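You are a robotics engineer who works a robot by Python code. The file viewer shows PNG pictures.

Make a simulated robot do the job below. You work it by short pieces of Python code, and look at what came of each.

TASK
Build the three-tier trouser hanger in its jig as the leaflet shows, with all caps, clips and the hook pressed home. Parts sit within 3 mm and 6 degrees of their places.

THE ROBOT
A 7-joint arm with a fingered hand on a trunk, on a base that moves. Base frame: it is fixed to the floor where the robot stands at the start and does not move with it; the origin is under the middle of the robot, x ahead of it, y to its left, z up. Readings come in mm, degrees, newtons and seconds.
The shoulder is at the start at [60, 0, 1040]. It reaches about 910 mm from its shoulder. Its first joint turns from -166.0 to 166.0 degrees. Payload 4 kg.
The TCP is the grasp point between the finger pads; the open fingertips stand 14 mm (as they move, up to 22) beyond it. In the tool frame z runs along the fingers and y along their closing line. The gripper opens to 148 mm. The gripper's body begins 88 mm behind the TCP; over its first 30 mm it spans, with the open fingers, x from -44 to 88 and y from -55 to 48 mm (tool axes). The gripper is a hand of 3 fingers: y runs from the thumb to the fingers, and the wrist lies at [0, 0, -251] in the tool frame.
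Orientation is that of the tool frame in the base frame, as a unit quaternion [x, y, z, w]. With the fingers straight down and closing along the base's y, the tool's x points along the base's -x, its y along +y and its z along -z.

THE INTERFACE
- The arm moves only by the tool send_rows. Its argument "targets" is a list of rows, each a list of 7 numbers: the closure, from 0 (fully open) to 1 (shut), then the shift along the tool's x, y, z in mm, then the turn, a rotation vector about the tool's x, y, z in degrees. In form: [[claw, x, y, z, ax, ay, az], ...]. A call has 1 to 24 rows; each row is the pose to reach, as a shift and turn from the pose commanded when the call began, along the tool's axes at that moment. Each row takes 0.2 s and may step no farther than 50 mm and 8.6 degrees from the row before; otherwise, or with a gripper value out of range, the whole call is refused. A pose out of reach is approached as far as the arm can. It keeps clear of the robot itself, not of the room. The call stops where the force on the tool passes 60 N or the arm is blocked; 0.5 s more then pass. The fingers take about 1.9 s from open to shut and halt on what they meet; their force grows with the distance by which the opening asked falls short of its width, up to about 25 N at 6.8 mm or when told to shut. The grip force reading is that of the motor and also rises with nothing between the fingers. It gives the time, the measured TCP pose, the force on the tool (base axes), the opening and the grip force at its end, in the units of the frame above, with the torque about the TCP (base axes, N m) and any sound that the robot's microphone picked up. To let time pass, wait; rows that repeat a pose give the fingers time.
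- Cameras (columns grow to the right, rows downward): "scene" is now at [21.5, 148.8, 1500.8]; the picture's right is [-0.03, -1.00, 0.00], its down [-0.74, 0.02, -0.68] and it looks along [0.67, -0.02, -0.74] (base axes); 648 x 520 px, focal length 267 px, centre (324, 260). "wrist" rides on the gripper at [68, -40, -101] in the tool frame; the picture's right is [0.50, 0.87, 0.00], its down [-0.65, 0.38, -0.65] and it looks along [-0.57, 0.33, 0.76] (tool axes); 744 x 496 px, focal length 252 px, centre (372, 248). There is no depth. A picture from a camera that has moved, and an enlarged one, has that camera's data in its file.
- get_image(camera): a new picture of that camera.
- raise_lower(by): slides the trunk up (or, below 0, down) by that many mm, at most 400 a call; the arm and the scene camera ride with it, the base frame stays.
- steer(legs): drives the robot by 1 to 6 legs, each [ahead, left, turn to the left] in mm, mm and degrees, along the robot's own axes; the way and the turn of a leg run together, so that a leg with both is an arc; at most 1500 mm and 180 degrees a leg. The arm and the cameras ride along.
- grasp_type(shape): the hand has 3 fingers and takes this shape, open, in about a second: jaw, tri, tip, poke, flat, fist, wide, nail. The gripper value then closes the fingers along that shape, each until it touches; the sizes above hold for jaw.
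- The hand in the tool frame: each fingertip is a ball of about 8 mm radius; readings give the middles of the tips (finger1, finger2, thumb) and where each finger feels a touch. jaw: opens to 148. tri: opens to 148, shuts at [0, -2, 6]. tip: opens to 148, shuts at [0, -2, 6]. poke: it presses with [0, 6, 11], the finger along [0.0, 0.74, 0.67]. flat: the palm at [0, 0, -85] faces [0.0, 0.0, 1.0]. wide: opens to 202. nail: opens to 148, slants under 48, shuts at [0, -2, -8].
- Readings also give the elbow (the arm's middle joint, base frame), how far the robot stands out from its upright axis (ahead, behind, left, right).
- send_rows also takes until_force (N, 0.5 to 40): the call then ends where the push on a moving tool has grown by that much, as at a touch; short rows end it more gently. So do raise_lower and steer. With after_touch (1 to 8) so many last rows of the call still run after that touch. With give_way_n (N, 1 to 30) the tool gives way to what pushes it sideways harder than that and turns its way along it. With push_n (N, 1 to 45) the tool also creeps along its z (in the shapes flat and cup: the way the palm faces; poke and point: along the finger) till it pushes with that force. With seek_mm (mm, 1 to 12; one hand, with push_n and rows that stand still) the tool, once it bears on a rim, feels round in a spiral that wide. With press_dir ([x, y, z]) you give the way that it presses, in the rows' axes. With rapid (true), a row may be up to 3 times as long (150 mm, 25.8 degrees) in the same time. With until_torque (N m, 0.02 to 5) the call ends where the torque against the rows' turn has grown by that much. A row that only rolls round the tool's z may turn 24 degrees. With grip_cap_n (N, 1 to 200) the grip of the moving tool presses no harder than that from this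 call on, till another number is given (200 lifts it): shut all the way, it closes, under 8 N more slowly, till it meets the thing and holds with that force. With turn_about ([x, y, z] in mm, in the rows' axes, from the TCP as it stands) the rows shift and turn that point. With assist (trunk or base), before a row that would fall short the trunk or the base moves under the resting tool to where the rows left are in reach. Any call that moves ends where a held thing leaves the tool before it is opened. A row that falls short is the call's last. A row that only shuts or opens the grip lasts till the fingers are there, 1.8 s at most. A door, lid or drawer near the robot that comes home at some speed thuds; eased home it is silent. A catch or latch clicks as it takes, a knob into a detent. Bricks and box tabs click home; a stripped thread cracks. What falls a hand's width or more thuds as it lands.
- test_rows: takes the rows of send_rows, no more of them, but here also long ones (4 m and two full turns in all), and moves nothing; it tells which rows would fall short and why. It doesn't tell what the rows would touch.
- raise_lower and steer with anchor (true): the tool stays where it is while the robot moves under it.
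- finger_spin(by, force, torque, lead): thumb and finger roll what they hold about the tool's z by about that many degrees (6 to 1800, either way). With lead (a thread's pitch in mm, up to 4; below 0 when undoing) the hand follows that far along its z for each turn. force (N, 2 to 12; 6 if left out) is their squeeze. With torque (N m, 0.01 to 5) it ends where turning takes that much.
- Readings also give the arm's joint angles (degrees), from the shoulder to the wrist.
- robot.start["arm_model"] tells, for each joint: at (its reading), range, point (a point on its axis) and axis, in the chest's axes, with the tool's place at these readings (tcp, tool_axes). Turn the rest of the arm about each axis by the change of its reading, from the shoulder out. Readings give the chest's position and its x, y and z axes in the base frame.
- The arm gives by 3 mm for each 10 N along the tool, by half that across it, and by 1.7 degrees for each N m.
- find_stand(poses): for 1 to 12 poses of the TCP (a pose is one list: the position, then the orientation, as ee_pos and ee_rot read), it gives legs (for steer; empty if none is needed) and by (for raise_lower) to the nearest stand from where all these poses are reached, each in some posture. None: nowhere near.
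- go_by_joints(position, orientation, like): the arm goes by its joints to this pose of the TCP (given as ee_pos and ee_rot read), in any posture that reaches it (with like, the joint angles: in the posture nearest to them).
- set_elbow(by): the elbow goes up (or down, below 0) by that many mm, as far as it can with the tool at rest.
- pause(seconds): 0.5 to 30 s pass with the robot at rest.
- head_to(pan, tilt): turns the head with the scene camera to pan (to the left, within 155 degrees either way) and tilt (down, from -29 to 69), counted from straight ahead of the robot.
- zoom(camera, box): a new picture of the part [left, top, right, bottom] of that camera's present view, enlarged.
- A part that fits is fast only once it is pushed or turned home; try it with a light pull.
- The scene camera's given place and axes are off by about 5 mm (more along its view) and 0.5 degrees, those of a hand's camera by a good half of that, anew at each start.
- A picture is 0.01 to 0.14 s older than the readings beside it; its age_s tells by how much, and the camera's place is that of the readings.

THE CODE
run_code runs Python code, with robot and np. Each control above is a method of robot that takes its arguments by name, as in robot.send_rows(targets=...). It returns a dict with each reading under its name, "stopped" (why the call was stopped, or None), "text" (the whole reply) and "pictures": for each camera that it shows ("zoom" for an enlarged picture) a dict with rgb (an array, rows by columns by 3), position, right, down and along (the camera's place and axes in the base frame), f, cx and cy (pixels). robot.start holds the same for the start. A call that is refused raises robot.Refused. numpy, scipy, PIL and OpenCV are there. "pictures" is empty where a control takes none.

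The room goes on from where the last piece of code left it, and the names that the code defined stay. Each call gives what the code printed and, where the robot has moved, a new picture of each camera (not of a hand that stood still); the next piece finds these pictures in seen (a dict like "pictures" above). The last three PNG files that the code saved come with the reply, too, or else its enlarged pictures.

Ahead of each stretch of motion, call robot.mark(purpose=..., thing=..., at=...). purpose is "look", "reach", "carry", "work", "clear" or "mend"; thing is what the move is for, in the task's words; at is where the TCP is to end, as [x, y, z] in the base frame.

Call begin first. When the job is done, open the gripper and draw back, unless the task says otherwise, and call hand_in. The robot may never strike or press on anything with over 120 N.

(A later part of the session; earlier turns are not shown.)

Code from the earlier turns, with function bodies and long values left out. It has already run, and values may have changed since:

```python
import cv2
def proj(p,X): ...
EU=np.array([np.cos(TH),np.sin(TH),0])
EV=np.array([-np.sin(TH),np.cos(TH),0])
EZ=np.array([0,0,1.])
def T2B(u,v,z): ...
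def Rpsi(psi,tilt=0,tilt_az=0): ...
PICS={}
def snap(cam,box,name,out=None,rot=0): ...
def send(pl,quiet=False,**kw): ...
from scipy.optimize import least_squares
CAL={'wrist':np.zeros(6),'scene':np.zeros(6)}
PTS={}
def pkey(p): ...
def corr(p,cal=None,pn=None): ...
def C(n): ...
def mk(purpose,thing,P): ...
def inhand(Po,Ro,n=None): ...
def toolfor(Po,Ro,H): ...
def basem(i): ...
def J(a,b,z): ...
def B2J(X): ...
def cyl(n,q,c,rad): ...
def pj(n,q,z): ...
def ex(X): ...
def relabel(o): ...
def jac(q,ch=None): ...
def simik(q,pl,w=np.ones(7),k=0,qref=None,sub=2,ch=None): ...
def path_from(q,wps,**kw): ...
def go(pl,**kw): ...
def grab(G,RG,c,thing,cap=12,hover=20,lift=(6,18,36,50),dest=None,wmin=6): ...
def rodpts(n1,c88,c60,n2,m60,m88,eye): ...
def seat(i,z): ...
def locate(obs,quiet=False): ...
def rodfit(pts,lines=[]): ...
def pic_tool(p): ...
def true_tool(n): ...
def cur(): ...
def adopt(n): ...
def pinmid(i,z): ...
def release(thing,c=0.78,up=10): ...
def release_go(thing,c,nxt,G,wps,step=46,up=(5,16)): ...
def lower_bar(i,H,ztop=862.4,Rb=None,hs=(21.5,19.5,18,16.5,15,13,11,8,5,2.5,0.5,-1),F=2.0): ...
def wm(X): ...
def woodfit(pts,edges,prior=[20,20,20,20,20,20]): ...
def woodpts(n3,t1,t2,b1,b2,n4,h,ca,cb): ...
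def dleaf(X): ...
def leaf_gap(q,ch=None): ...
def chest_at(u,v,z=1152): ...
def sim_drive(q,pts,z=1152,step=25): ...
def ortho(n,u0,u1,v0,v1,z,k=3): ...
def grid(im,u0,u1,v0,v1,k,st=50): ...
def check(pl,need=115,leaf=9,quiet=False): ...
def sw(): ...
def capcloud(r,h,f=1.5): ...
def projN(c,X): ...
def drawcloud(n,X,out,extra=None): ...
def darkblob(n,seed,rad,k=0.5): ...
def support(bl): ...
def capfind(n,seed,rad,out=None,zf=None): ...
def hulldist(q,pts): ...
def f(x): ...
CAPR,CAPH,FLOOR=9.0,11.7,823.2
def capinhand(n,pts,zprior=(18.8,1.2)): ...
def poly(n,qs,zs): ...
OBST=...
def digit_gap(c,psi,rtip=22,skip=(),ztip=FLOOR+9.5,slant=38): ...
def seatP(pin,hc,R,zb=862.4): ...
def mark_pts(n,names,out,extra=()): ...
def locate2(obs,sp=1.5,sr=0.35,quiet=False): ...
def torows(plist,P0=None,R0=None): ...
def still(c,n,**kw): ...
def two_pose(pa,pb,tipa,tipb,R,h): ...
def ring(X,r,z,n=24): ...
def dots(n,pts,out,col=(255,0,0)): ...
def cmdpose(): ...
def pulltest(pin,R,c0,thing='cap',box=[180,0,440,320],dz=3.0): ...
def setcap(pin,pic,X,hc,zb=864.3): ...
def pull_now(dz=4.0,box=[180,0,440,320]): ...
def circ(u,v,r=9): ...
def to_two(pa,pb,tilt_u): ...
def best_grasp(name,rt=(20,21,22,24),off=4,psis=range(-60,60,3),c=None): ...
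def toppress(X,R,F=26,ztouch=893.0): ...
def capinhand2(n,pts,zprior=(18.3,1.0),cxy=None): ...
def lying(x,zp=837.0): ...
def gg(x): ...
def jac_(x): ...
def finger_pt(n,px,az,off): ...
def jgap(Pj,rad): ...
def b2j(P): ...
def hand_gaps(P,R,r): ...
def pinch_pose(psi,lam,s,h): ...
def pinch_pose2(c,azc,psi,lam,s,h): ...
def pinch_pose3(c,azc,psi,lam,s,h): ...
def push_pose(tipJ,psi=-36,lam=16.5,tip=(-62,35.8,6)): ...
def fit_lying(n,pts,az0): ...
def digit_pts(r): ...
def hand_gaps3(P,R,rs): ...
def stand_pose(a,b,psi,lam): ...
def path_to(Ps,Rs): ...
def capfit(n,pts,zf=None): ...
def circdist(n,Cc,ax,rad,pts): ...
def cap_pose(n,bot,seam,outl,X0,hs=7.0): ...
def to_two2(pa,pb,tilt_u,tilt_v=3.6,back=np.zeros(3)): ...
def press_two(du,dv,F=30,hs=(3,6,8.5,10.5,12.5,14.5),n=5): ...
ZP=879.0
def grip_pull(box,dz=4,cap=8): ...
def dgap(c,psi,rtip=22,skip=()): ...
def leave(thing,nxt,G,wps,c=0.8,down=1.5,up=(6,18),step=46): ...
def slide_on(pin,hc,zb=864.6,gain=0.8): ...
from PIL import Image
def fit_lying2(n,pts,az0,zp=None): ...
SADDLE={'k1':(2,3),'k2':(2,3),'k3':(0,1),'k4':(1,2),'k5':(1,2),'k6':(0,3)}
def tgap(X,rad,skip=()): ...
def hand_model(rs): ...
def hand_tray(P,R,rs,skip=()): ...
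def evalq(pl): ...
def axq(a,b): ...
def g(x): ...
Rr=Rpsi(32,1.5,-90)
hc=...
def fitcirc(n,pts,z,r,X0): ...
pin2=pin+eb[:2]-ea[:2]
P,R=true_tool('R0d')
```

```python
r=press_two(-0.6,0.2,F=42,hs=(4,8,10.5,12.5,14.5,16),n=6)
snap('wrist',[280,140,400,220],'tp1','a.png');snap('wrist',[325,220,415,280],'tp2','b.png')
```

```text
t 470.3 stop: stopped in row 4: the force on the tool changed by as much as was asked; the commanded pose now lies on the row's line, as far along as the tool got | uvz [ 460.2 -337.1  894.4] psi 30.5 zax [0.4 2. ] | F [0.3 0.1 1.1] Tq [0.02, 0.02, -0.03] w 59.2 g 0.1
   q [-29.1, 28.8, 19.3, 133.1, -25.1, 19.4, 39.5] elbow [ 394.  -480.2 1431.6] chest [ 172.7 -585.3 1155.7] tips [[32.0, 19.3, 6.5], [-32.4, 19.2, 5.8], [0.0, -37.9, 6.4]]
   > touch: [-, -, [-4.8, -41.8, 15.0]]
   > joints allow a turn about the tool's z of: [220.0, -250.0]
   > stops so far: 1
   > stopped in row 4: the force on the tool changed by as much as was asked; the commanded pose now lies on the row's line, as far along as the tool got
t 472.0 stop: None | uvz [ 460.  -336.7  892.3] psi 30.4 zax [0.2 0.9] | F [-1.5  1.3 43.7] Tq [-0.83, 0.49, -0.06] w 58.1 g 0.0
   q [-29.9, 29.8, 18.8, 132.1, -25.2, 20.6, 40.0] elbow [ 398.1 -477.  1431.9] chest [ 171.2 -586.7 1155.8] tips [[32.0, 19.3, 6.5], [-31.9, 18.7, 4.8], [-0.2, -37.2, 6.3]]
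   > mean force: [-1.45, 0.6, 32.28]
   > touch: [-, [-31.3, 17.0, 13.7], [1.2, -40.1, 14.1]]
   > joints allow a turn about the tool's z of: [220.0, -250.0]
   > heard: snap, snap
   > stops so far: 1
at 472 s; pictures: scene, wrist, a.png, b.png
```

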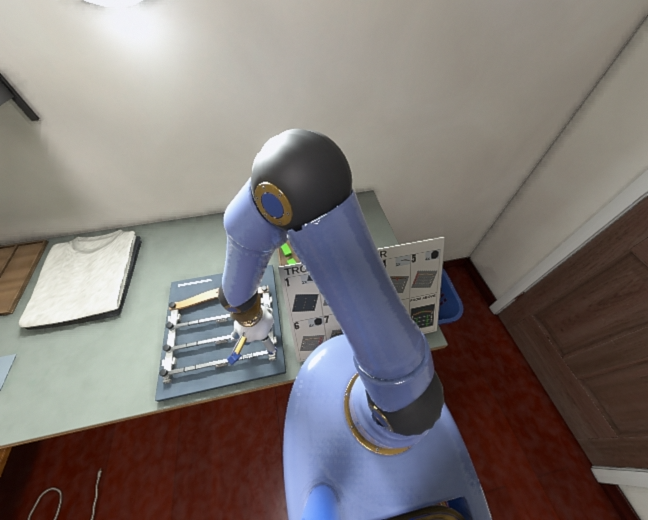

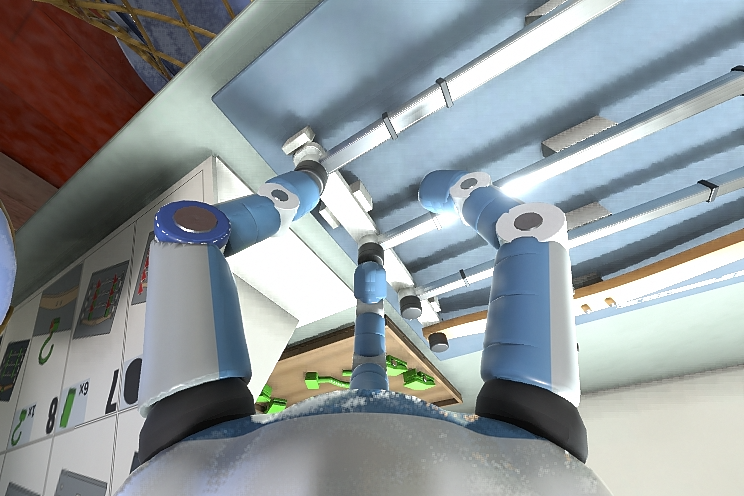

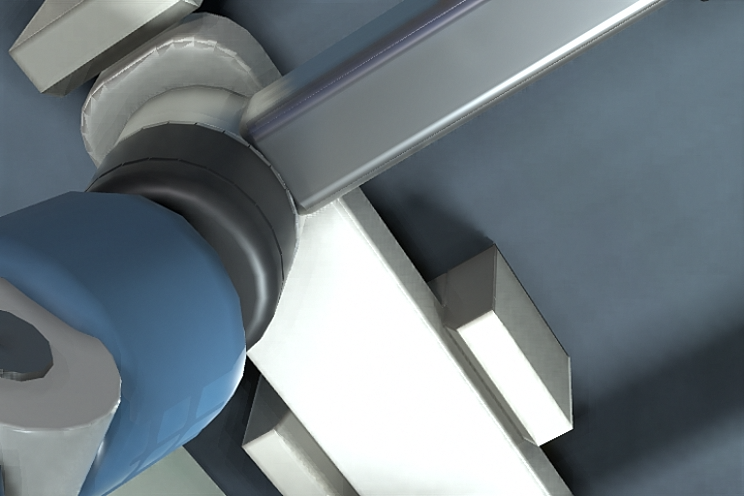

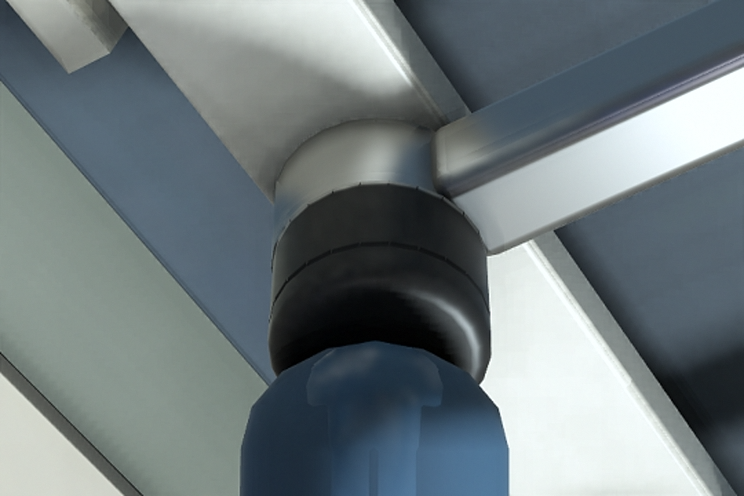

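```python
r=pulltest('R0',Rr,0.6,box=[260,100,480,280],dz=3.0)
```

```text
t 477.0 stop: None | uvz [ 429.7 -355.5  879.1] psi 32.0 zax [-0.2 -1.8] | F [-0.4  0.4  0.8] Tq [0.03, 0.04, 0.01] w 13.3 g 9.7
   q [-36.3, 29.3, 14.9, 137.2, -28.2, 17.8, 45.0] elbow [ 384.  -459.7 1433.1] chest [ 173.4 -585.6 1154.4] tips [[13.3, 8.2, 4.8], [-11.7, 7.0, 5.6], [-0.4, -14.1, 6.3]]
   > mean force: [-0.76, 0.63, 2.81]
   > touch: [[9.4, 5.2, 7.7], [-6.7, 4.1, 5.2], [0.3, -9.4, 6.6]]
   > joints allow a turn about the tool's z of: [220.0, -50.0]
   > stops so far: 1
t 477.9 stop: None | uvz [ 429.8 -355.6  881.1] psi 32.0 zax [-0.2 -1.8] | F [-1.1 -0.5 -2. ] Tq [-0.02, 0.0, -0.01] w 13.4 g 10.1
   q [-36.1, 28.9, 15.3, 137.2, -27.9, 18.2, 44.8] elbow [ 381.3 -462.2 1434.7] chest [ 173.5 -585.7 1154.5] tips [[13.3, 8.2, 4.8], [-11.7, 7.0, 5.6], [-0.4, -14.1, 6.3]]
   > mean force: [-0.47, 0.05, -1.01]
   > touch: [[8.1, 5.0, 5.0], [-7.6, 3.8, 4.7], [-0.1, -9.5, 5.9]]
   > joints allow a turn about the tool's z of: [220.0, -50.0]
   > stops so far: 1
at 478 s; pictures: scene, wrist, a.png, b.png
```

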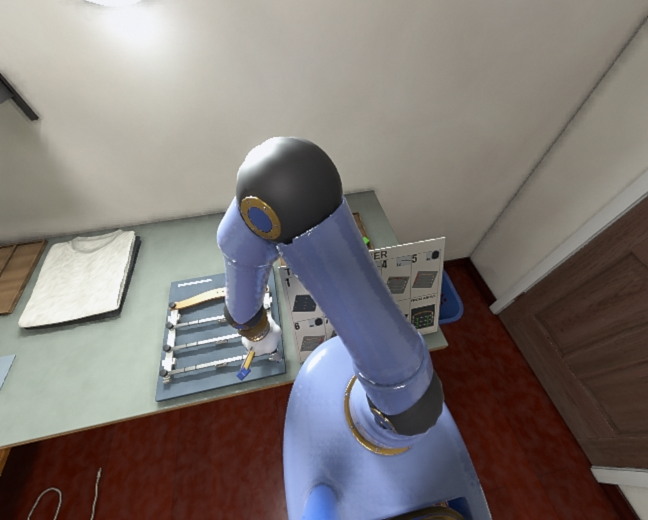

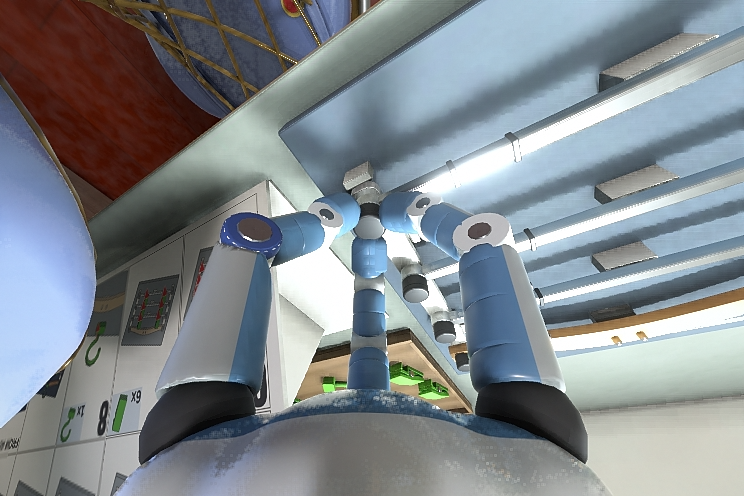

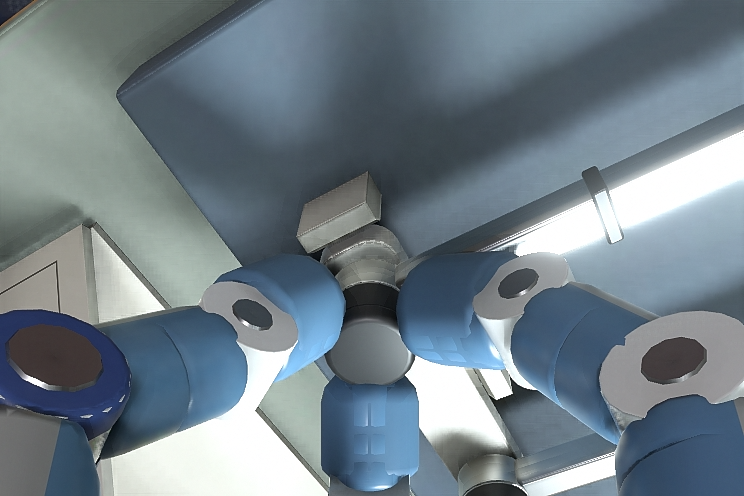

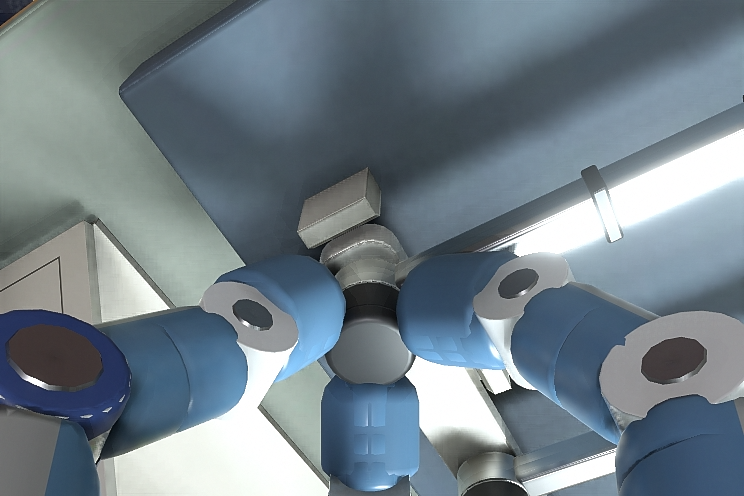

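```python
R1r=Rpsi(26,1.5,-90);G=PTS['R1'].copy();G[2]=ZP
r=leave('cap','cap',G,[(0.78,G+EZ*21,R1r)],c=0.78,down=2.0,up=(7,20),step=26)
r=send([(0.78,G+EZ*h,R1r) for h in (12,5,0.5)],until_force=4)
if not r['stopped']: r=grip_pull([260,100,480,280],dz=3.5,cap=10)
```

```text
rows 8 leaf gaps [231.  54.  15. 101.  24.] end swivel -9 end q [-26.  30.  18. 129. -23.  26.  38.] margins [128.  88. 128.  10. 136.  89. 127.] OK
rows 5 leaf gaps [231.  52.  13.  99.  25.] end swivel -9 end q [-26.  30.  18. 129. -23.  26.  37.] margins [132.  88. 128.  11. 139.  89. 131.] OK
t 483.1 stop: None | uvz [ 494.1 -354.3  900.4] psi 26.1 zax [-0.2 -1.3] | F [ 0.3 -0.2  0. ] Tq [-0.04, -0.02, -0.01] w 31.6 g 0.1
   q [-25.8, 29.8, 18.0, 128.4, -22.7, 25.9, 36.5] elbow [ 404.4 -489.7 1429.3] chest [ 173.3 -585.7 1154.5] tips [[21.2, 11.4, 5.9], [-20.6, 11.9, 5.7], [0.5, -24.4, 6.8]]
   > joints allow a turn about the tool's z of: [220.0, -250.0]
   > stops so far: 1
   swivel -9 leaf gaps [231.  52.  14. 100.  29.]
t 484.7 stop: stopped in row 3: the force on the tool changed by as much as was asked; the commanded pose now lies on the row's line, as far along as the tool got | uvz [ 493.8 -355.5  880.8] psi 26.0 zax [ 0.3 -1.5] | F [ 0.  -0.4 -1.2] Tq [-0.01, 0.05, 0.07] w 31.9 g 0.0
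   q [-28.6, 32.4, 15.0, 128.8, -25.0, 22.4, 39.0] elbow [ 410.7 -476.1 1420.2] chest [ 173.5 -585.6 1154.4] tips [[21.2, 11.4, 5.9], [-20.6, 11.9, 5.7], [0.5, -24.4, 6.8]]
   > joints allow a turn about the tool's z of: [220.0, -250.0]
   > stops so far: 1
   > stopped in row 3: the force on the tool changed by as much as was asked; the commanded pose now lies on the row's line, as far along as the tool got
at 485 s; pictures: scene, wrist
```

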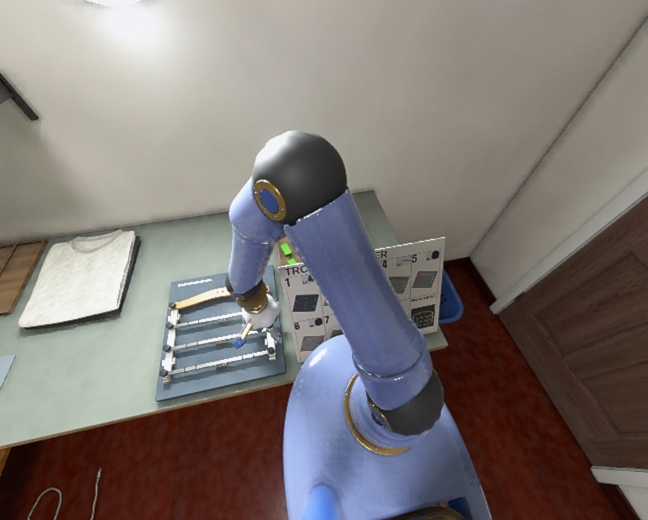

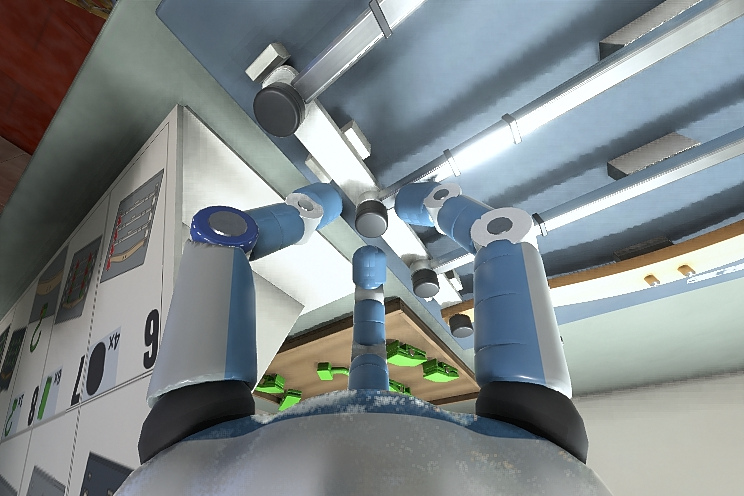

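```python
mk('work','cap',cur()[0]+EZ*3)
r=grip_pull([260,100,480,280],dz=3.5,cap=10)
```

```text
t 486.0 stop: None | uvz [ 493.6 -355.3  880.9] psi 26.0 zax [ 0.3 -1.5] | F [-2.2 -0.6 -0.4] Tq [0.01, -0.01, -0.02] w 11.5 g 7.2
   q [-28.6, 32.4, 15.0, 128.8, -25.0, 22.4, 39.0] elbow [ 410.7 -476.1 1420.2] chest [ 173.4 -585.6 1154.4] tips [[14.0, 8.5, 5.6], [-12.2, 6.9, 5.1], [-0.1, -12.3, 5.7]]
   > mean force: [-0.42, -0.01, 0.09]
   > touch: [[8.5, 6.1, 7.2], [-7.5, 4.7, 5.9], [-0.1, -7.0, 6.8]]
   > joints allow a turn about the tool's z of: [220.0, -250.0]
   > stops so far: 1
t 487.0 stop: None | uvz [ 492.7 -355.3  884.9] psi 26.1 zax [ 0.2 -1.4] | F [-0.1  0.2 -2. ] Tq [0.03, 0.01, 0.01] w 11.3 g 7.2
   q [-28.3, 31.9, 15.4, 128.8, -24.6, 23.0, 38.7] elbow [ 410.8 -477.1 1424. ] chest [ 173.6 -585.7 1154.5] tips [[14.0, 8.5, 5.6], [-12.2, 6.9, 5.1], [-0.1, -12.3, 5.7]]
   > mean force: [-0.17, -0.35, -0.95]
   > touch: [[9.1, 6.2, 7.1], [-6.8, 4.7, 5.2], [1.0, -6.8, 5.8]]
   > joints allow a turn about the tool's z of: [220.0, -250.0]
   > stops so far: 1
at 487 s; pictures: scene, wrist, a.png, b.png
```

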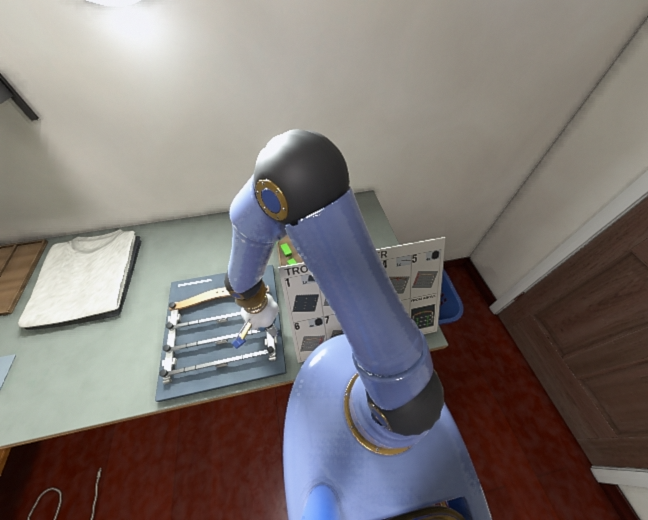

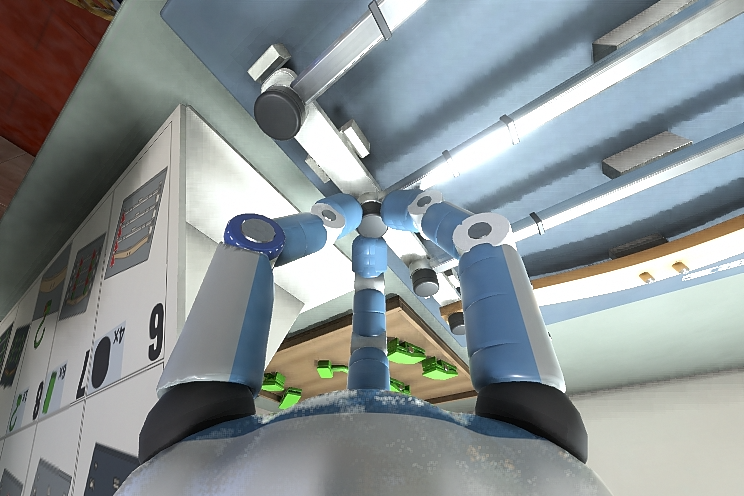

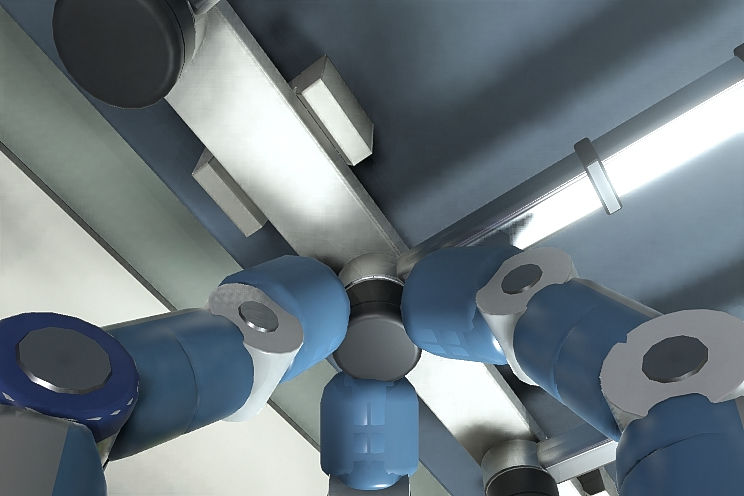

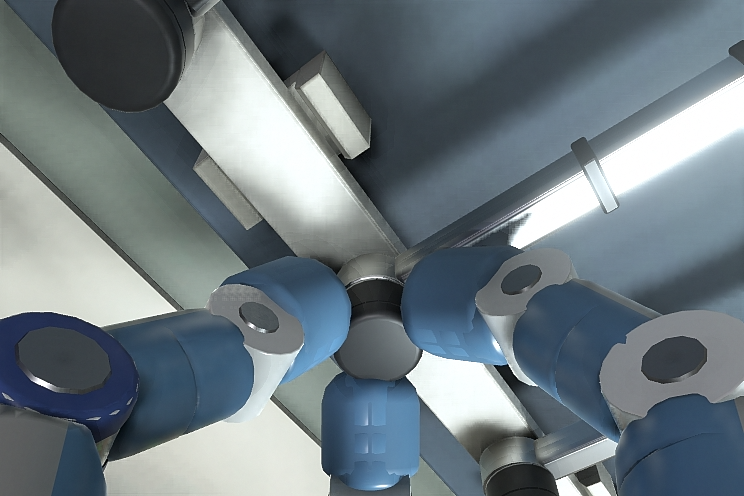

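```python
def show(n,out): Image.fromarray(np.asarray(PICS[n]['rgb']).astype(np.uint8)).save(out)
def sheet(names,out,w=2,scale=1.0):
    ims=[Image.fromarray(np.asarray(PICS[n]['rgb']).astype(np.uint8)).resize((int(744*scale),int(496*scale))) for n in names]
    W,H=ims[0].size;S=Image.new('RGB',(W*w,H*int(np.ceil(len(ims)/w))))
    for i,im in enumerate(ims): S.paste(im,((i%w)*W,(i//w)*H))
    S.save(out)
show('sB_p7','a.png');sheet(['k3_v1','k3_v2','k3_v3','k12_v1','k45_v1','k5a'],'b.png');sheet(['k5_v3','k6_v1','k6_v3','k56_v3','k56_v4','k1_v4'],'c.png')
```

```text
at 487 s; pictures: a.png, b.png, c.png
```

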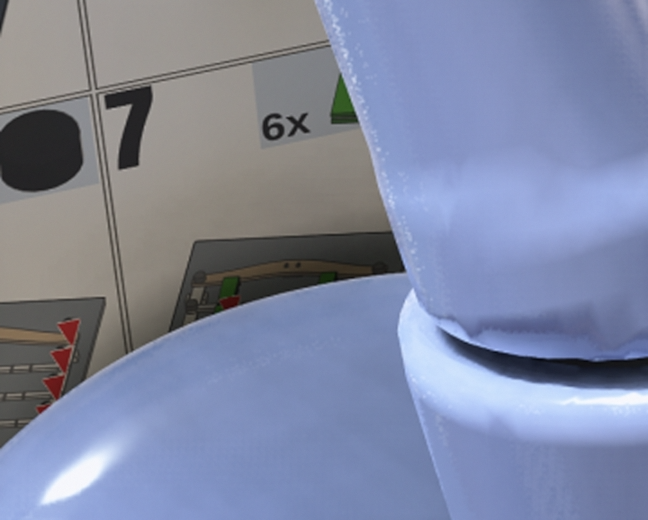

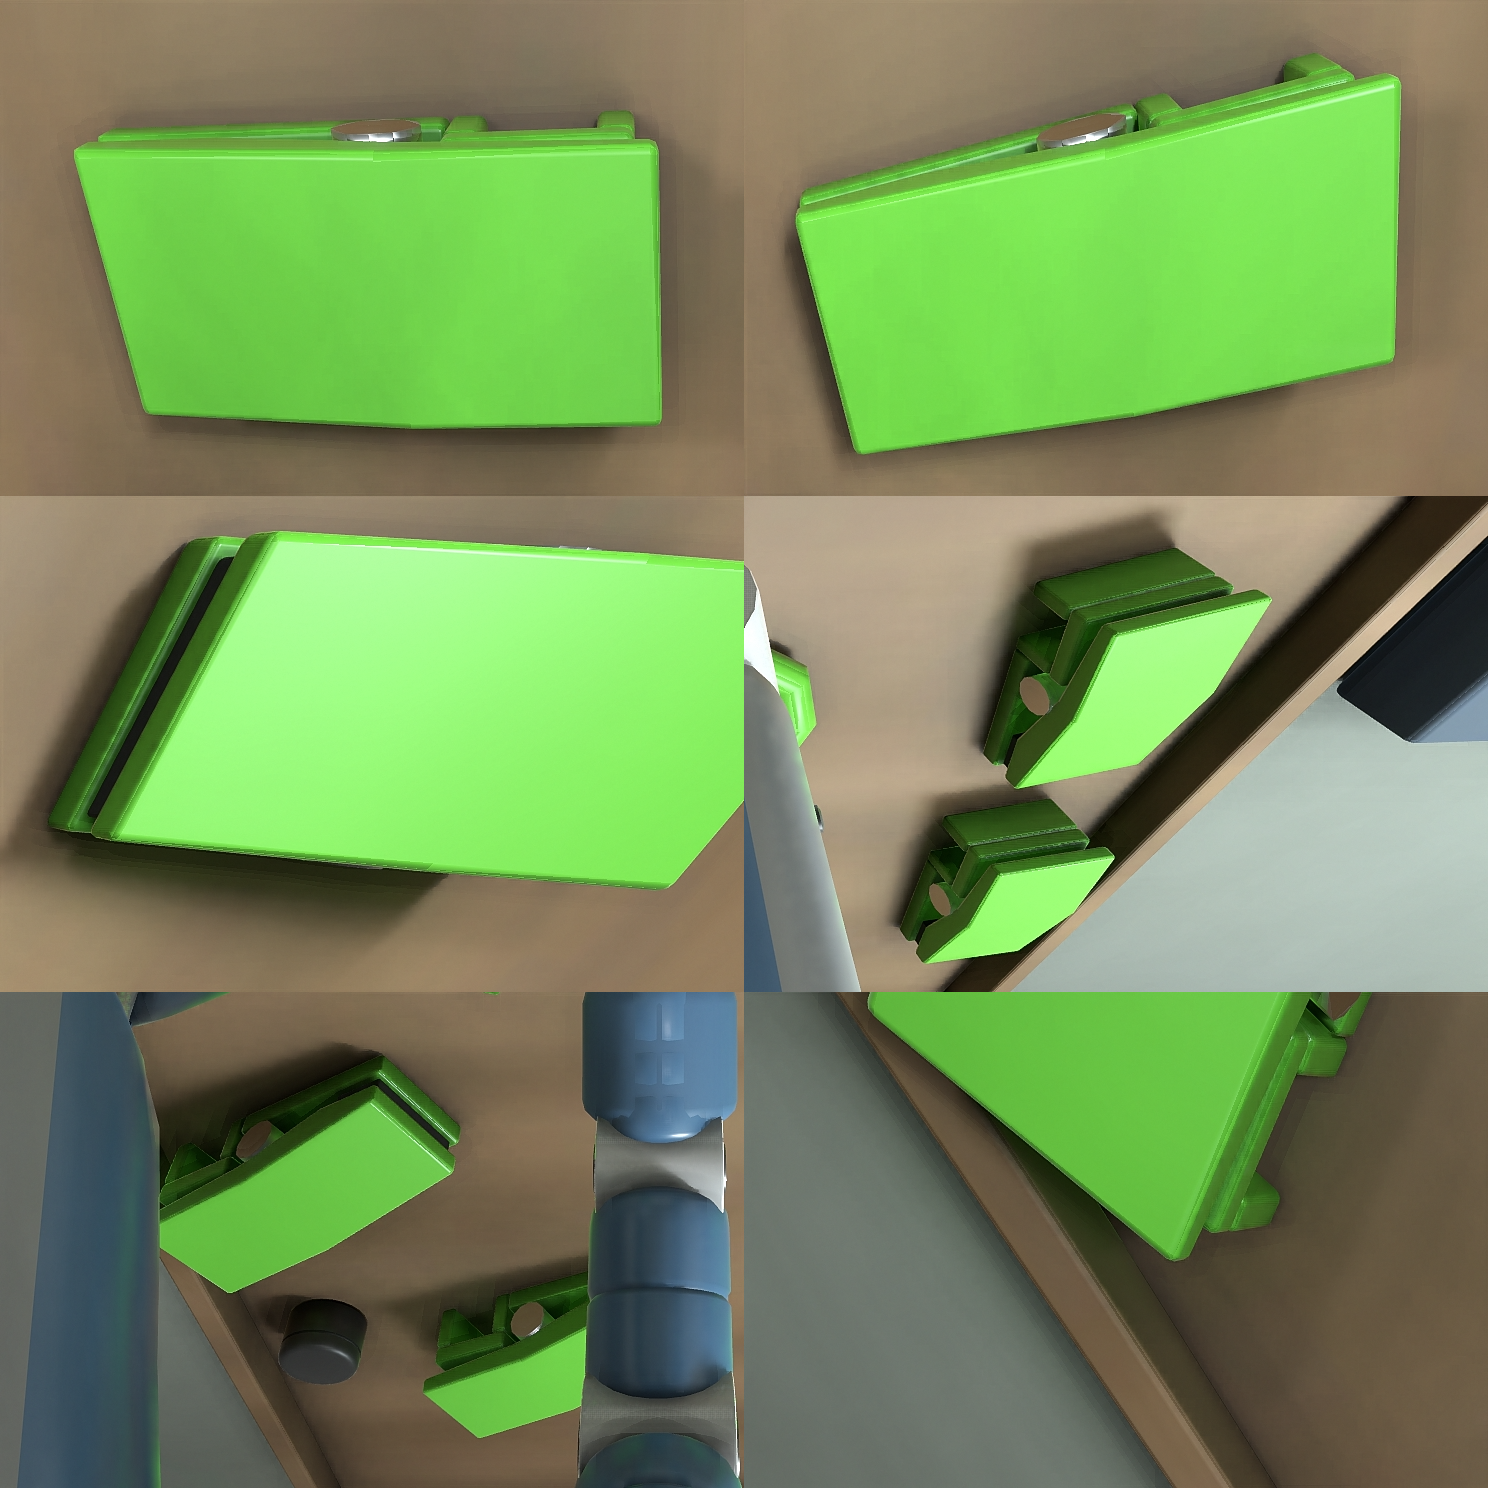

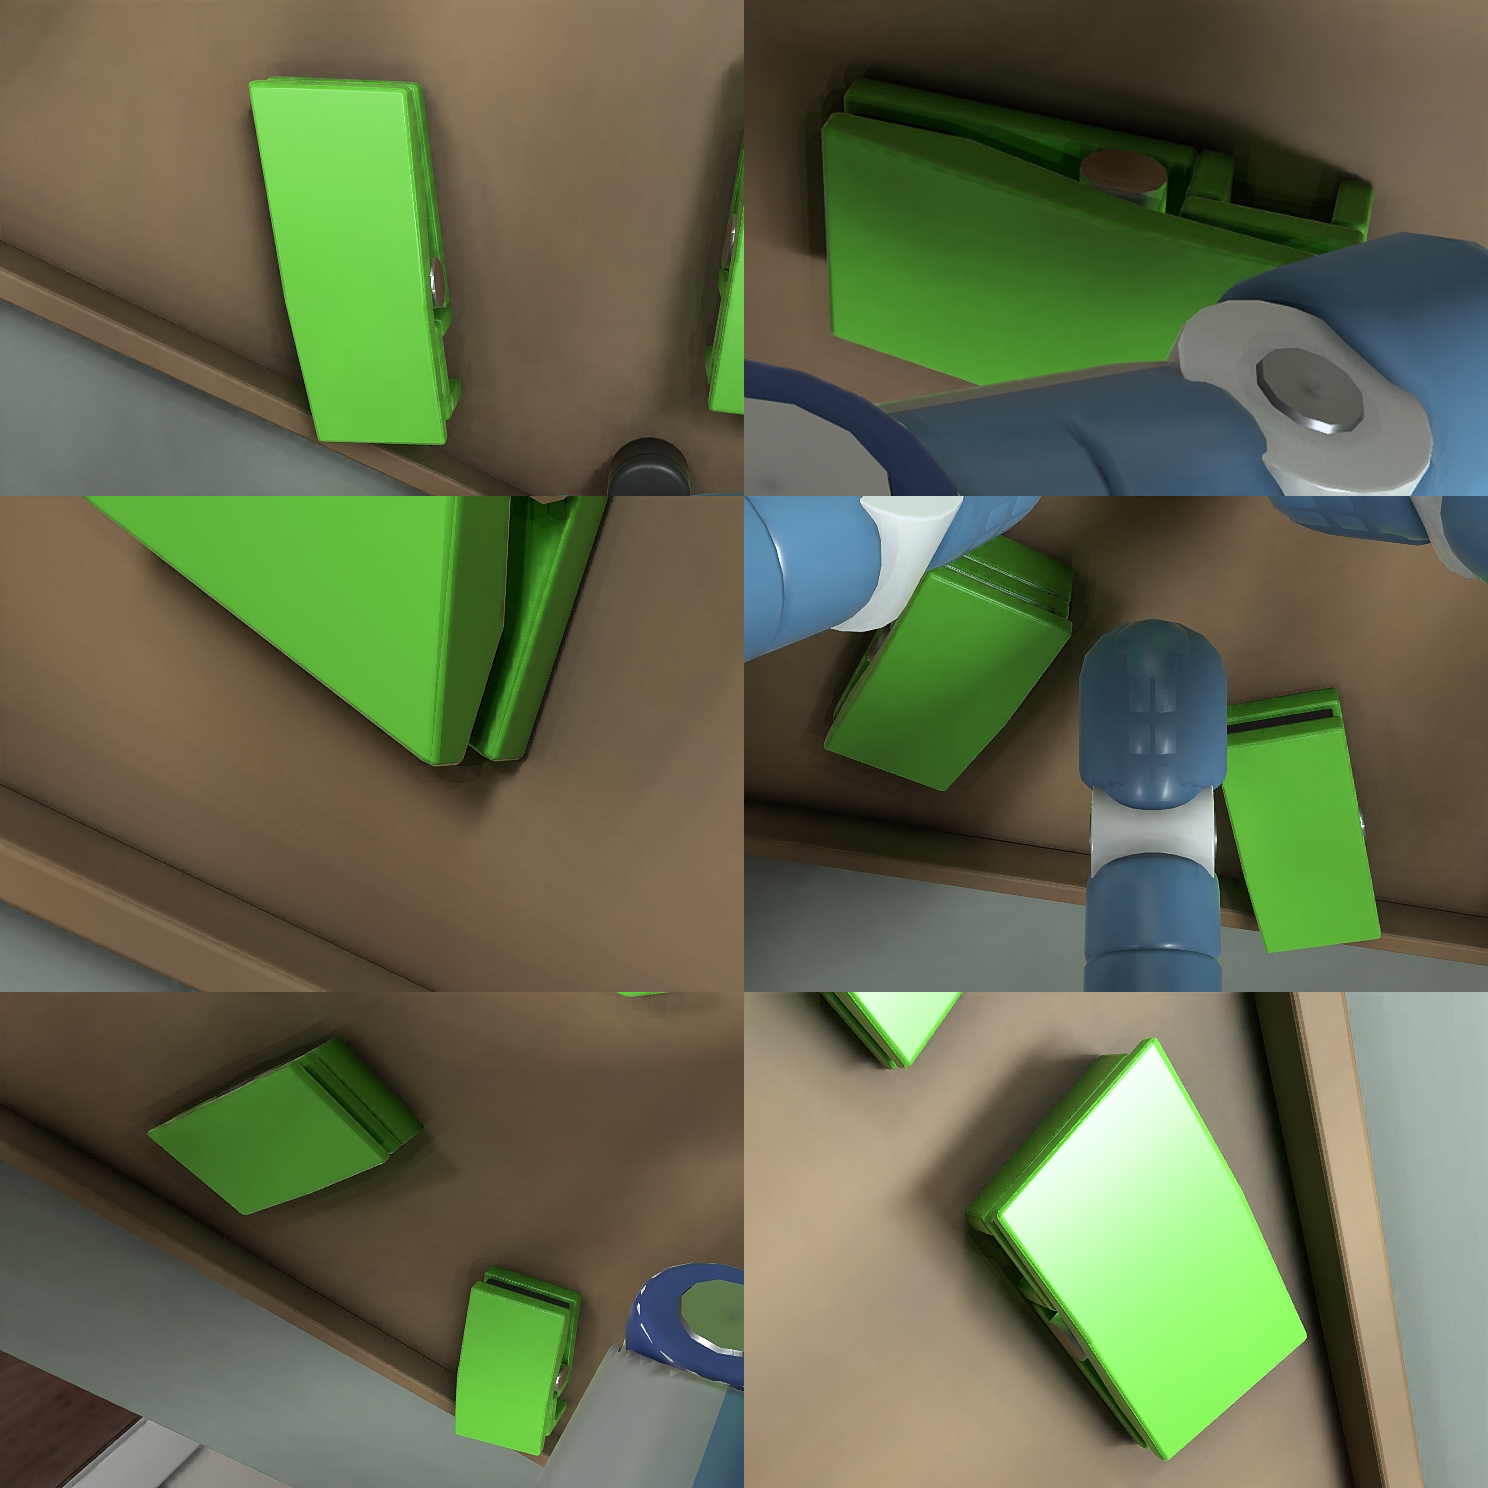

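```python
KOBS=[('k3_v1','k3',{'f':[(75,151),(146,413)],'r':[(657,141),(661,422)],'m':[(410,429),(375,152)]}),
('k3_v2','k3',{'f':[(52,218),(114,452)],'r':[(656,75),(650,361)],'m':[(395,414),(360,152)]}),
('k4_v3','k4',{'f':[(314,50),(473,74)],'r':[(260,426),(384,438)],'m':[(424,295)]}),
('k5_v3','k5',{'f':[(250,84),(407,87)],'r':[(318,441),(445,443)],'m':[(285,300)]}),
('k1_v4','k1',{'r':[(411,47),(254,223)],'f':[(563,345),(423,468)],'m':[(499,200)]}),
('k12_v1','k2',{'r':[(368,133),(528,102)],'f':[(273,291),(395,268)],'m':[(330,226),(470,198)]}),
('k12_v1','k1',{'r':[(253,373),(370,360)],'f':[(182,466),(274,454)],'m':[(224,428),(327,420)]}),
('k45_v1','k5',{'f':[(375,100),(455,176)],'r':[(231,301)],'m':[(324,260)]}),
('k56_v4','k6',{'f':[(148,141),(246,222)],'r':[(299,72),(383,171)]}),
('k56_v4','k5',{'f':[(474,296),(565,322)],'r':[(456,442),(541,462)]}),
('k56_v3','k6',{'f':[(80,251),(201,295)],'r':[(187,76),(327,136)]}),
('k56_v3','k5',{'f':[(597,233)],'r':[(525,457),(637,441)]})]
KN=['k1','k2','k3','k4','k5','k6']
def kinit(k):
    pg=OBST[k][0];i=list(SADDLE[k]);j=[a for a in range(4) if a not in i];A=pg[j].mean(0);B=pg[i].mean(0);d=A-B
    return [B[0],B[1],np.degrees(np.arctan2(d[1],d[0]))]
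def kpt(pose,x,y,z,z0=None):
    a=np.radians(pose[2]);return T2B(pose[0]+x*np.cos(a)-y*np.sin(a),pose[1]+x*np.sin(a)+y*np.cos(a),(FLOOR if z0 is None else z0)+z)
keys=sorted({pkey(PICS[n]) for n,_,_ in KOBS},key=str);print(len(keys))
def unpack(x): return x[:6],{k:x[6+3*i:9+3*i] for i,k in enumerate(KN)},{k:x[24+6*i:30+6*i] for i,k in enumerate(keys)}
sig=np.array([1.2]*3+[0.25]*3)
def f(x):
    sh,ps,pe=unpack(x);L,w,zr,zm_,zf,xm=sh;res=[]
    for n,k,d in KOBS:
        c=corr(PICS[n],CAL,pe)
        for t_,qs in d.items():
            xx,zz={'r':(0,zr),'m':(xm,zm_),'f':(L,zf)}[t_]
            pr=[proj(c,kpt(ps[k],xx,s*w/2,zz)) for s in (-1,1)]
            for q in qs:
                e=min((p-q for p in pr),key=np.linalg.norm);res+=list(e/([2,2] if t_!='m' else [6,6]))
    return np.r_[res,np.concatenate([v/sig for v in pe.values()]),(w-23.6)/0.4]
x0=np.r_[[53,23.6,22,19,11,25],np.concatenate([kinit(k) for k in KN]),np.zeros(6*len(keys))]
s=least_squares(f,x0,loss='soft_l1');sh,KP,pe=unpack(s.x);print(sh,{k:v.round(1).tolist() for k,v in KP.items()},np.abs(s.fun).max(),s.cost)
print([v.round(1).tolist() for v in pe.values()])
KPE=pe
def sideview(n,k,side,pe=KPE,sc=16,x0=-6,x1=60,z0=-4,z1=28,w=12):
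    c=corr(PICS[n],CAL,pe);xs,zs=np.meshgrid(np.arange(x0,x1,1/sc),np.arange(z1,z0,-1/sc))
    O=kpt(KP[k],0,side*w,0);ex=kpt(KP[k],1,side*w,0)-O
    X=O+xs[...,None]*ex+zs[...,None]*EZ;d=X-np.array(c['position']);z=d@np.array(c['along'])
    mu=(c['cx']+c['f']*(d@np.array(c['right']))/z).astype(np.float32);mv=(c['cy']+c['f']*(d@np.array(c['down']))/z).astype(np.float32)
    im=cv2.remap(np.asarray(PICS[n]['rgb']).astype(np.uint8),mu,mv,cv2.INTER_CUBIC);im=(255*(im/255.)**0.6).astype(np.uint8)
    for x in range(0,x1,5): cv2.line(im,(int((x-x0)*sc),0),(int((x-x0)*sc),10),(255,0,0));cv2.putText(im,str(x),(int((x-x0)*sc)-6,22),0,0.4,(255,0,0))
    for z in range(0,z1,5): cv2.line(im,(0,int((z1-z)*sc)),(10,int((z1-z)*sc)),(255,0,0));cv2.putText(im,str(z),(12,int((z1-z)*sc)+4),0,0.4,(255,0,0))
    return im
def nearside(n,k): 
    c=np.array(C(n)['position']);return 1 if np.linalg.norm(c-kpt(KP[k],25,12,0))<np.linalg.norm(c-kpt(KP[k],25,-12,0)) else -1
Image.fromarray(np.vstack([sideview(n,k,nearside(n,k)) for n,k in (('k12_v1','k2'),('k6_v1','k6'),('k45_v1','k5'))])).save('a.png')
```

```text
6
[53.6 23.5 18.6 17.6 10.2 24.7] {'k1': [763.9, -441.4, 14.1], 'k2': [692.1, -459.6, 18.0], 'k3': [844.6, -521.7, -168.2], 'k4': [834.7, -690.8, 113.8], 'k5': [773.6, -732.0, 118.4], 'k6': [695.0, -659.3, -105.6]} 4.2078016756181 22.198555874396845
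[[-0.4, 0.2, 0.1, 0.0, 0.2, 0.1], [0.6, 0.1, 0.2, 0.0, 0.0, -0.1], [-0.3, -0.4, 0.2, 0.1, -0.0, -0.1], [-0.8, 0.0, 0.2, -0.0, 0.0, 0.1], [0.1, 0.1, -0.9, -0.0, 0.0, 0.1], [0.8, -0.0, 0.1, 0.1, 0.0, -0.0]]
at 487 s; pictures: a.png
```

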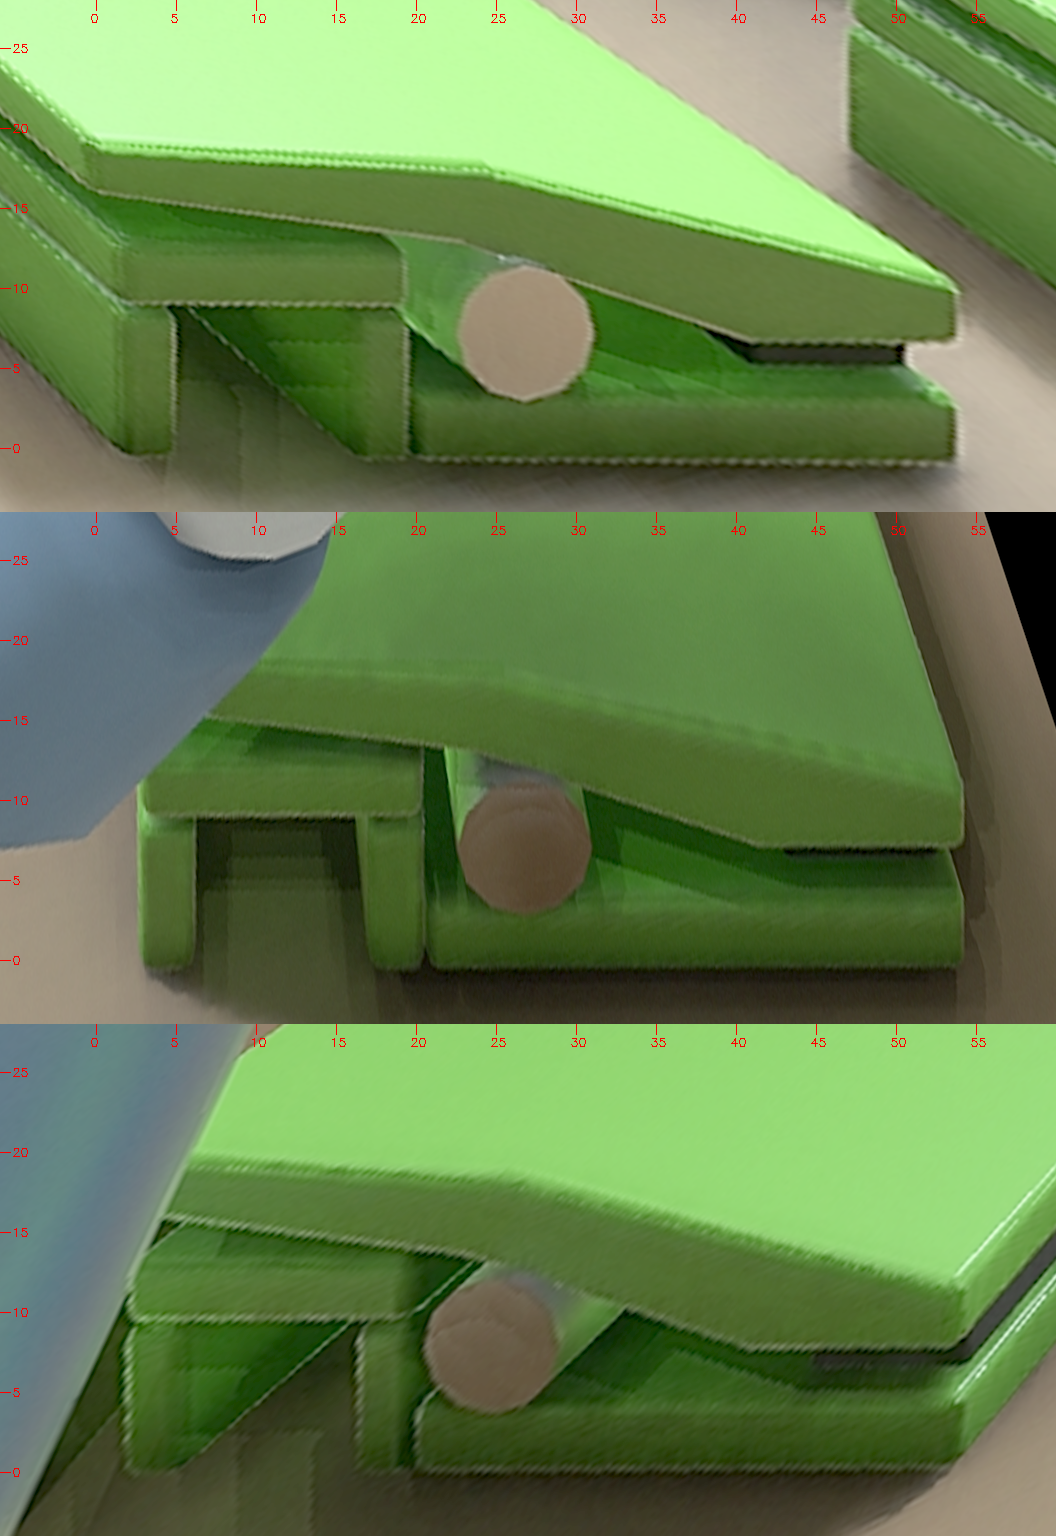

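```python
from scipy.spatial import ConvexHull
from scipy import ndimage as ndi
KS=dict(L=54.0,zr=19.0,zm=17.7,zf=10.2,xm=25.0,w=12.0,xl=2.0,rho=0.8)
def kparts(S=None):
    S=S or KS;L,zr,zm_,zf,xm,w,xl,ro=[S[k] for k in ('L','zr','zm','zf','xm','w','xl','rho')]
    prof=[[(ro,zr-ro),(xm,zm_-ro),(xm,13+ro),(ro,zr-3+ro)],
          [(xm,zm_-ro),(L-ro,zf-ro*0.75),(L-ro,ro),(xl+14.6+ro,ro),(xl+14.3+ro,13)],
          [(xl+ro,13-ro),(20,13-ro),(20,9.3+ro),(xl+ro,9.3+ro)],
          [(xl+ro,11),(xl+3.7-ro,11),(xl+3.3-ro,ro),(xl+ro,ro)]]
    return [np.array([(x,s*(w-ro),z) for x,z in p for s in (-1,1)]) for p in prof]
def sdpoly(H,pts):
    A=H;B=np.roll(H,-1,axis=0);E=B-A;d=pts[:,None,:]-A[None];t=np.clip((d*E).sum(2)/(E*E).sum(1),0,1)
    dist=np.linalg.norm(d-t[...,None]*E,axis=2).min(1);cr=E[:,0]*d[...,1]-E[:,1]*d[...,0]
    return np.where((cr>=0).all(1)|(cr<=0).all(1),-dist,dist)
def ksd(c,O,Q,pts,S=None,parts=None,rho=None):
    """signed distance (mm at the part) of picture points to the outline"""
    out=[];pos=np.array(c['position']);al=np.array(c['along'])
    for V in (parts or kparts(S)):
        W=O+V@Q.T;uv=projN(c,W);h=ConvexHull(uv).vertices;dep=(W[h]-pos)@al
        near=np.argsort(np.linalg.norm(pts[:,None]-uv[h][None],axis=2),axis=1)[:,:2]
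        out.append(sdpoly(uv[h],pts)*dep[near].mean(1)/c['f'])
    return np.min(out,axis=0)-((S or KS)['rho'] if rho is None else rho)
def gmask(n):
    im=ndi.gaussian_filter(np.asarray(PICS[n]['rgb']).astype(float),(1,1,0));R_,G_,B_=im[...,0],im[...,1],im[...,2]
    return im,(G_-np.maximum(R_,B_))
def gedges(n,bg='brown',step=6):
    im,g=gmask(n);m=(g>0.16*im[...,1]+3).astype(np.uint8);m=cv2.morphologyEx(m,cv2.MORPH_CLOSE,np.ones((3,3),np.uint8))
    cs,_=cv2.findContours(m,cv2.RETR_EXTERNAL,cv2.CHAIN_APPROX_NONE);out=[];ms=ndi.gaussian_filter(m.astype(float),3);gy,gx=np.gradient(ms);H,W=m.shape
    for c_ in cs:
        if len(c_)<80: continue
        for x,y in c_[::step,0]:
            if not(9<x<W-10 and 9<y<H-10): continue
            nn=-np.array([gx[y,x],gy[y,x]]);l=np.linalg.norm(nn)
            if l<0.08: continue
            nn/=l;ts=np.arange(-5,6.1,0.5);xs=x+nn[0]*ts;ys=y+nn[1]*ts
            o=im[int(round(ys[-1])),int(round(xs[-1]))]
            if bg=='brown' and not(o[0]>o[1]+1 and o[0]>o[2]*1.15+4): continue
            pr=ndi.map_coordinates(g,[ys,xs],order=1);d=-np.gradient(pr)
            if d.max()<1.2: continue
            k=np.argmax(d);lo,hi=max(0,k-3),min(len(d),k+4);t=(ts[lo:hi]*np.maximum(d[lo:hi],0)).sum()/np.maximum(d[lo:hi],0).sum()
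            out.append((x+0.5+nn[0]*t,y+0.5+nn[1]*t))
    return np.array(out)
def kframe(pose,z0=None):
    a=np.radians(pose[2]);ex=np.cos(a)*EU+np.sin(a)*EV
    return T2B(pose[0],pose[1],FLOOR if z0 is None else z0),np.column_stack([ex,np.cross(EZ,ex),EZ])
def numjac(g,h): return lambda x:np.column_stack([(g(x+d)-g(x-d))/(2*hh) for d,hh in zip(np.diag(h*np.ones(len(x))),h*np.ones(len(x)))])
def kdraw(n,O,Q,pts,out,c=None,parts=None):
    im=np.ascontiguousarray(np.asarray(PICS[n]['rgb']).astype(np.uint8).copy());c=c or C(n)
    for V in (parts or kparts(dict(KS,rho=0))):
        uv=projN(c,O+V@Q.T)
        for s_ in (0,1): cv2.polylines(im,[np.round((uv[s_::2]-0.5)*8).astype(np.int32)],True,(255,0,255),1,cv2.LINE_AA,3)
        for i in (0,2): cv2.line(im,tuple(np.round(uv[i]).astype(int).tolist()),tuple(np.round(uv[i+1]).astype(int).tolist()),(255,0,255),1,cv2.LINE_AA)
    for p in pts: cv2.circle(im,(int(p[0]),int(p[1])),1,(255,0,0),-1)
    if out: Image.fromarray(im).save(out)
    return im
views=[('k3_v1','k3'),('k3_v2','k3'),('k4_v3','k4'),('k5_v3','k5'),('k1_v4','k1'),('k12_v1','k2'),('k12_v1','k1'),('k45_v1','k5'),('k56_v4','k6'),('k56_v4','k5'),('k56_v3','k6'),('k6_v1','k6'),('k3_v3','k3')]
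EP={}
for n,k in views:
    p=gedges(n,step=12);d=ksd(corr(PICS[n],CAL,KPE),*kframe(KP[k]),p);EP[n,k]=p[np.abs(d)<1.6];print(n,k,len(p),len(EP[n,k]),np.median(d[np.abs(d)<1.6]).round(2))
names=['L','zr','zm','zf','xm','w','xl']
def unpack(x): return dict(KS,**dict(zip(names,x[:7]))),{k:x[7+3*i:10+3*i] for i,k in enumerate(KN)},{k:x[25+6*i:31+6*i] for i,k in enumerate(keys)}
def f(x):
    S,ps,pe=unpack(x)
    return np.concatenate([ksd(corr(PICS[n],CAL,pe),*kframe(ps[k]),EP[n,k],S)/0.3 for n,k in views]+[v/sig for v in pe.values()])
x0=np.r_[[KS[k] for k in names],np.concatenate([KP[k] for k in KN]),np.concatenate([KPE[k] for k in keys])]
s=least_squares(f,x0,jac=numjac(f,0.02),loss='soft_l1',max_nfev=8);S,ps,pe=unpack(s.x);print(S,{k:v.round(1).tolist() for k,v in ps.items()},np.median(np.abs(s.fun))*0.3)
Image.fromarray(np.vstack([np.hstack([kdraw(n,*kframe(ps[k]),EP[n,k],None,corr(PICS[n],CAL,pe),kparts(dict(S,rho=0))) for n,k in vv]) for vv in ((views[0],views[5]),(views[7],views[11]))])).save('a.png')
```

```text
k3_v1 k3 138 136 0.09
k3_v2 k3 139 139 0.09
k4_v3 k4 86 82 -0.02
k5_v3 k5 92 75 0.11
k1_v4 k1 68 60 0.24
k12_v1 k2 104 54 0.32
k12_v1 k1 104 39 0.47
k45_v1 k5 74 44 0.3
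k56_v4 k6 78 45 0.14
k56_v4 k5 78 33 0.12
k56_v3 k6 78 36 -0.01
k6_v1 k6 74 67 0.41
k3_v3 k3 96 81 -0.3
{'L': np.float64(54.02250660411721), 'zr': np.float64(19.397281299892335), 'zm': np.float64(17.972269913078502), 'zf': np.float64(10.81619181883657), 'xm': np.float64(25.03193523474101), 'w': np.float64(12.062823014580903), 'xl': np.float64(1.7996038903105935), 'rho': 0.8} {'k1': [763.8, -441.5, 14.0], 'k2': [692.0, -459.6, 17.9], 'k3': [844.7, -521.6, -168.5], 'k4': [834.6, -690.8, 113.6], 'k5': [773.3, -732.2, 118.3], 'k6': [694.6, -659.4, -105.5]} 0.06717912366304479
at 487 s; pictures: a.png
```

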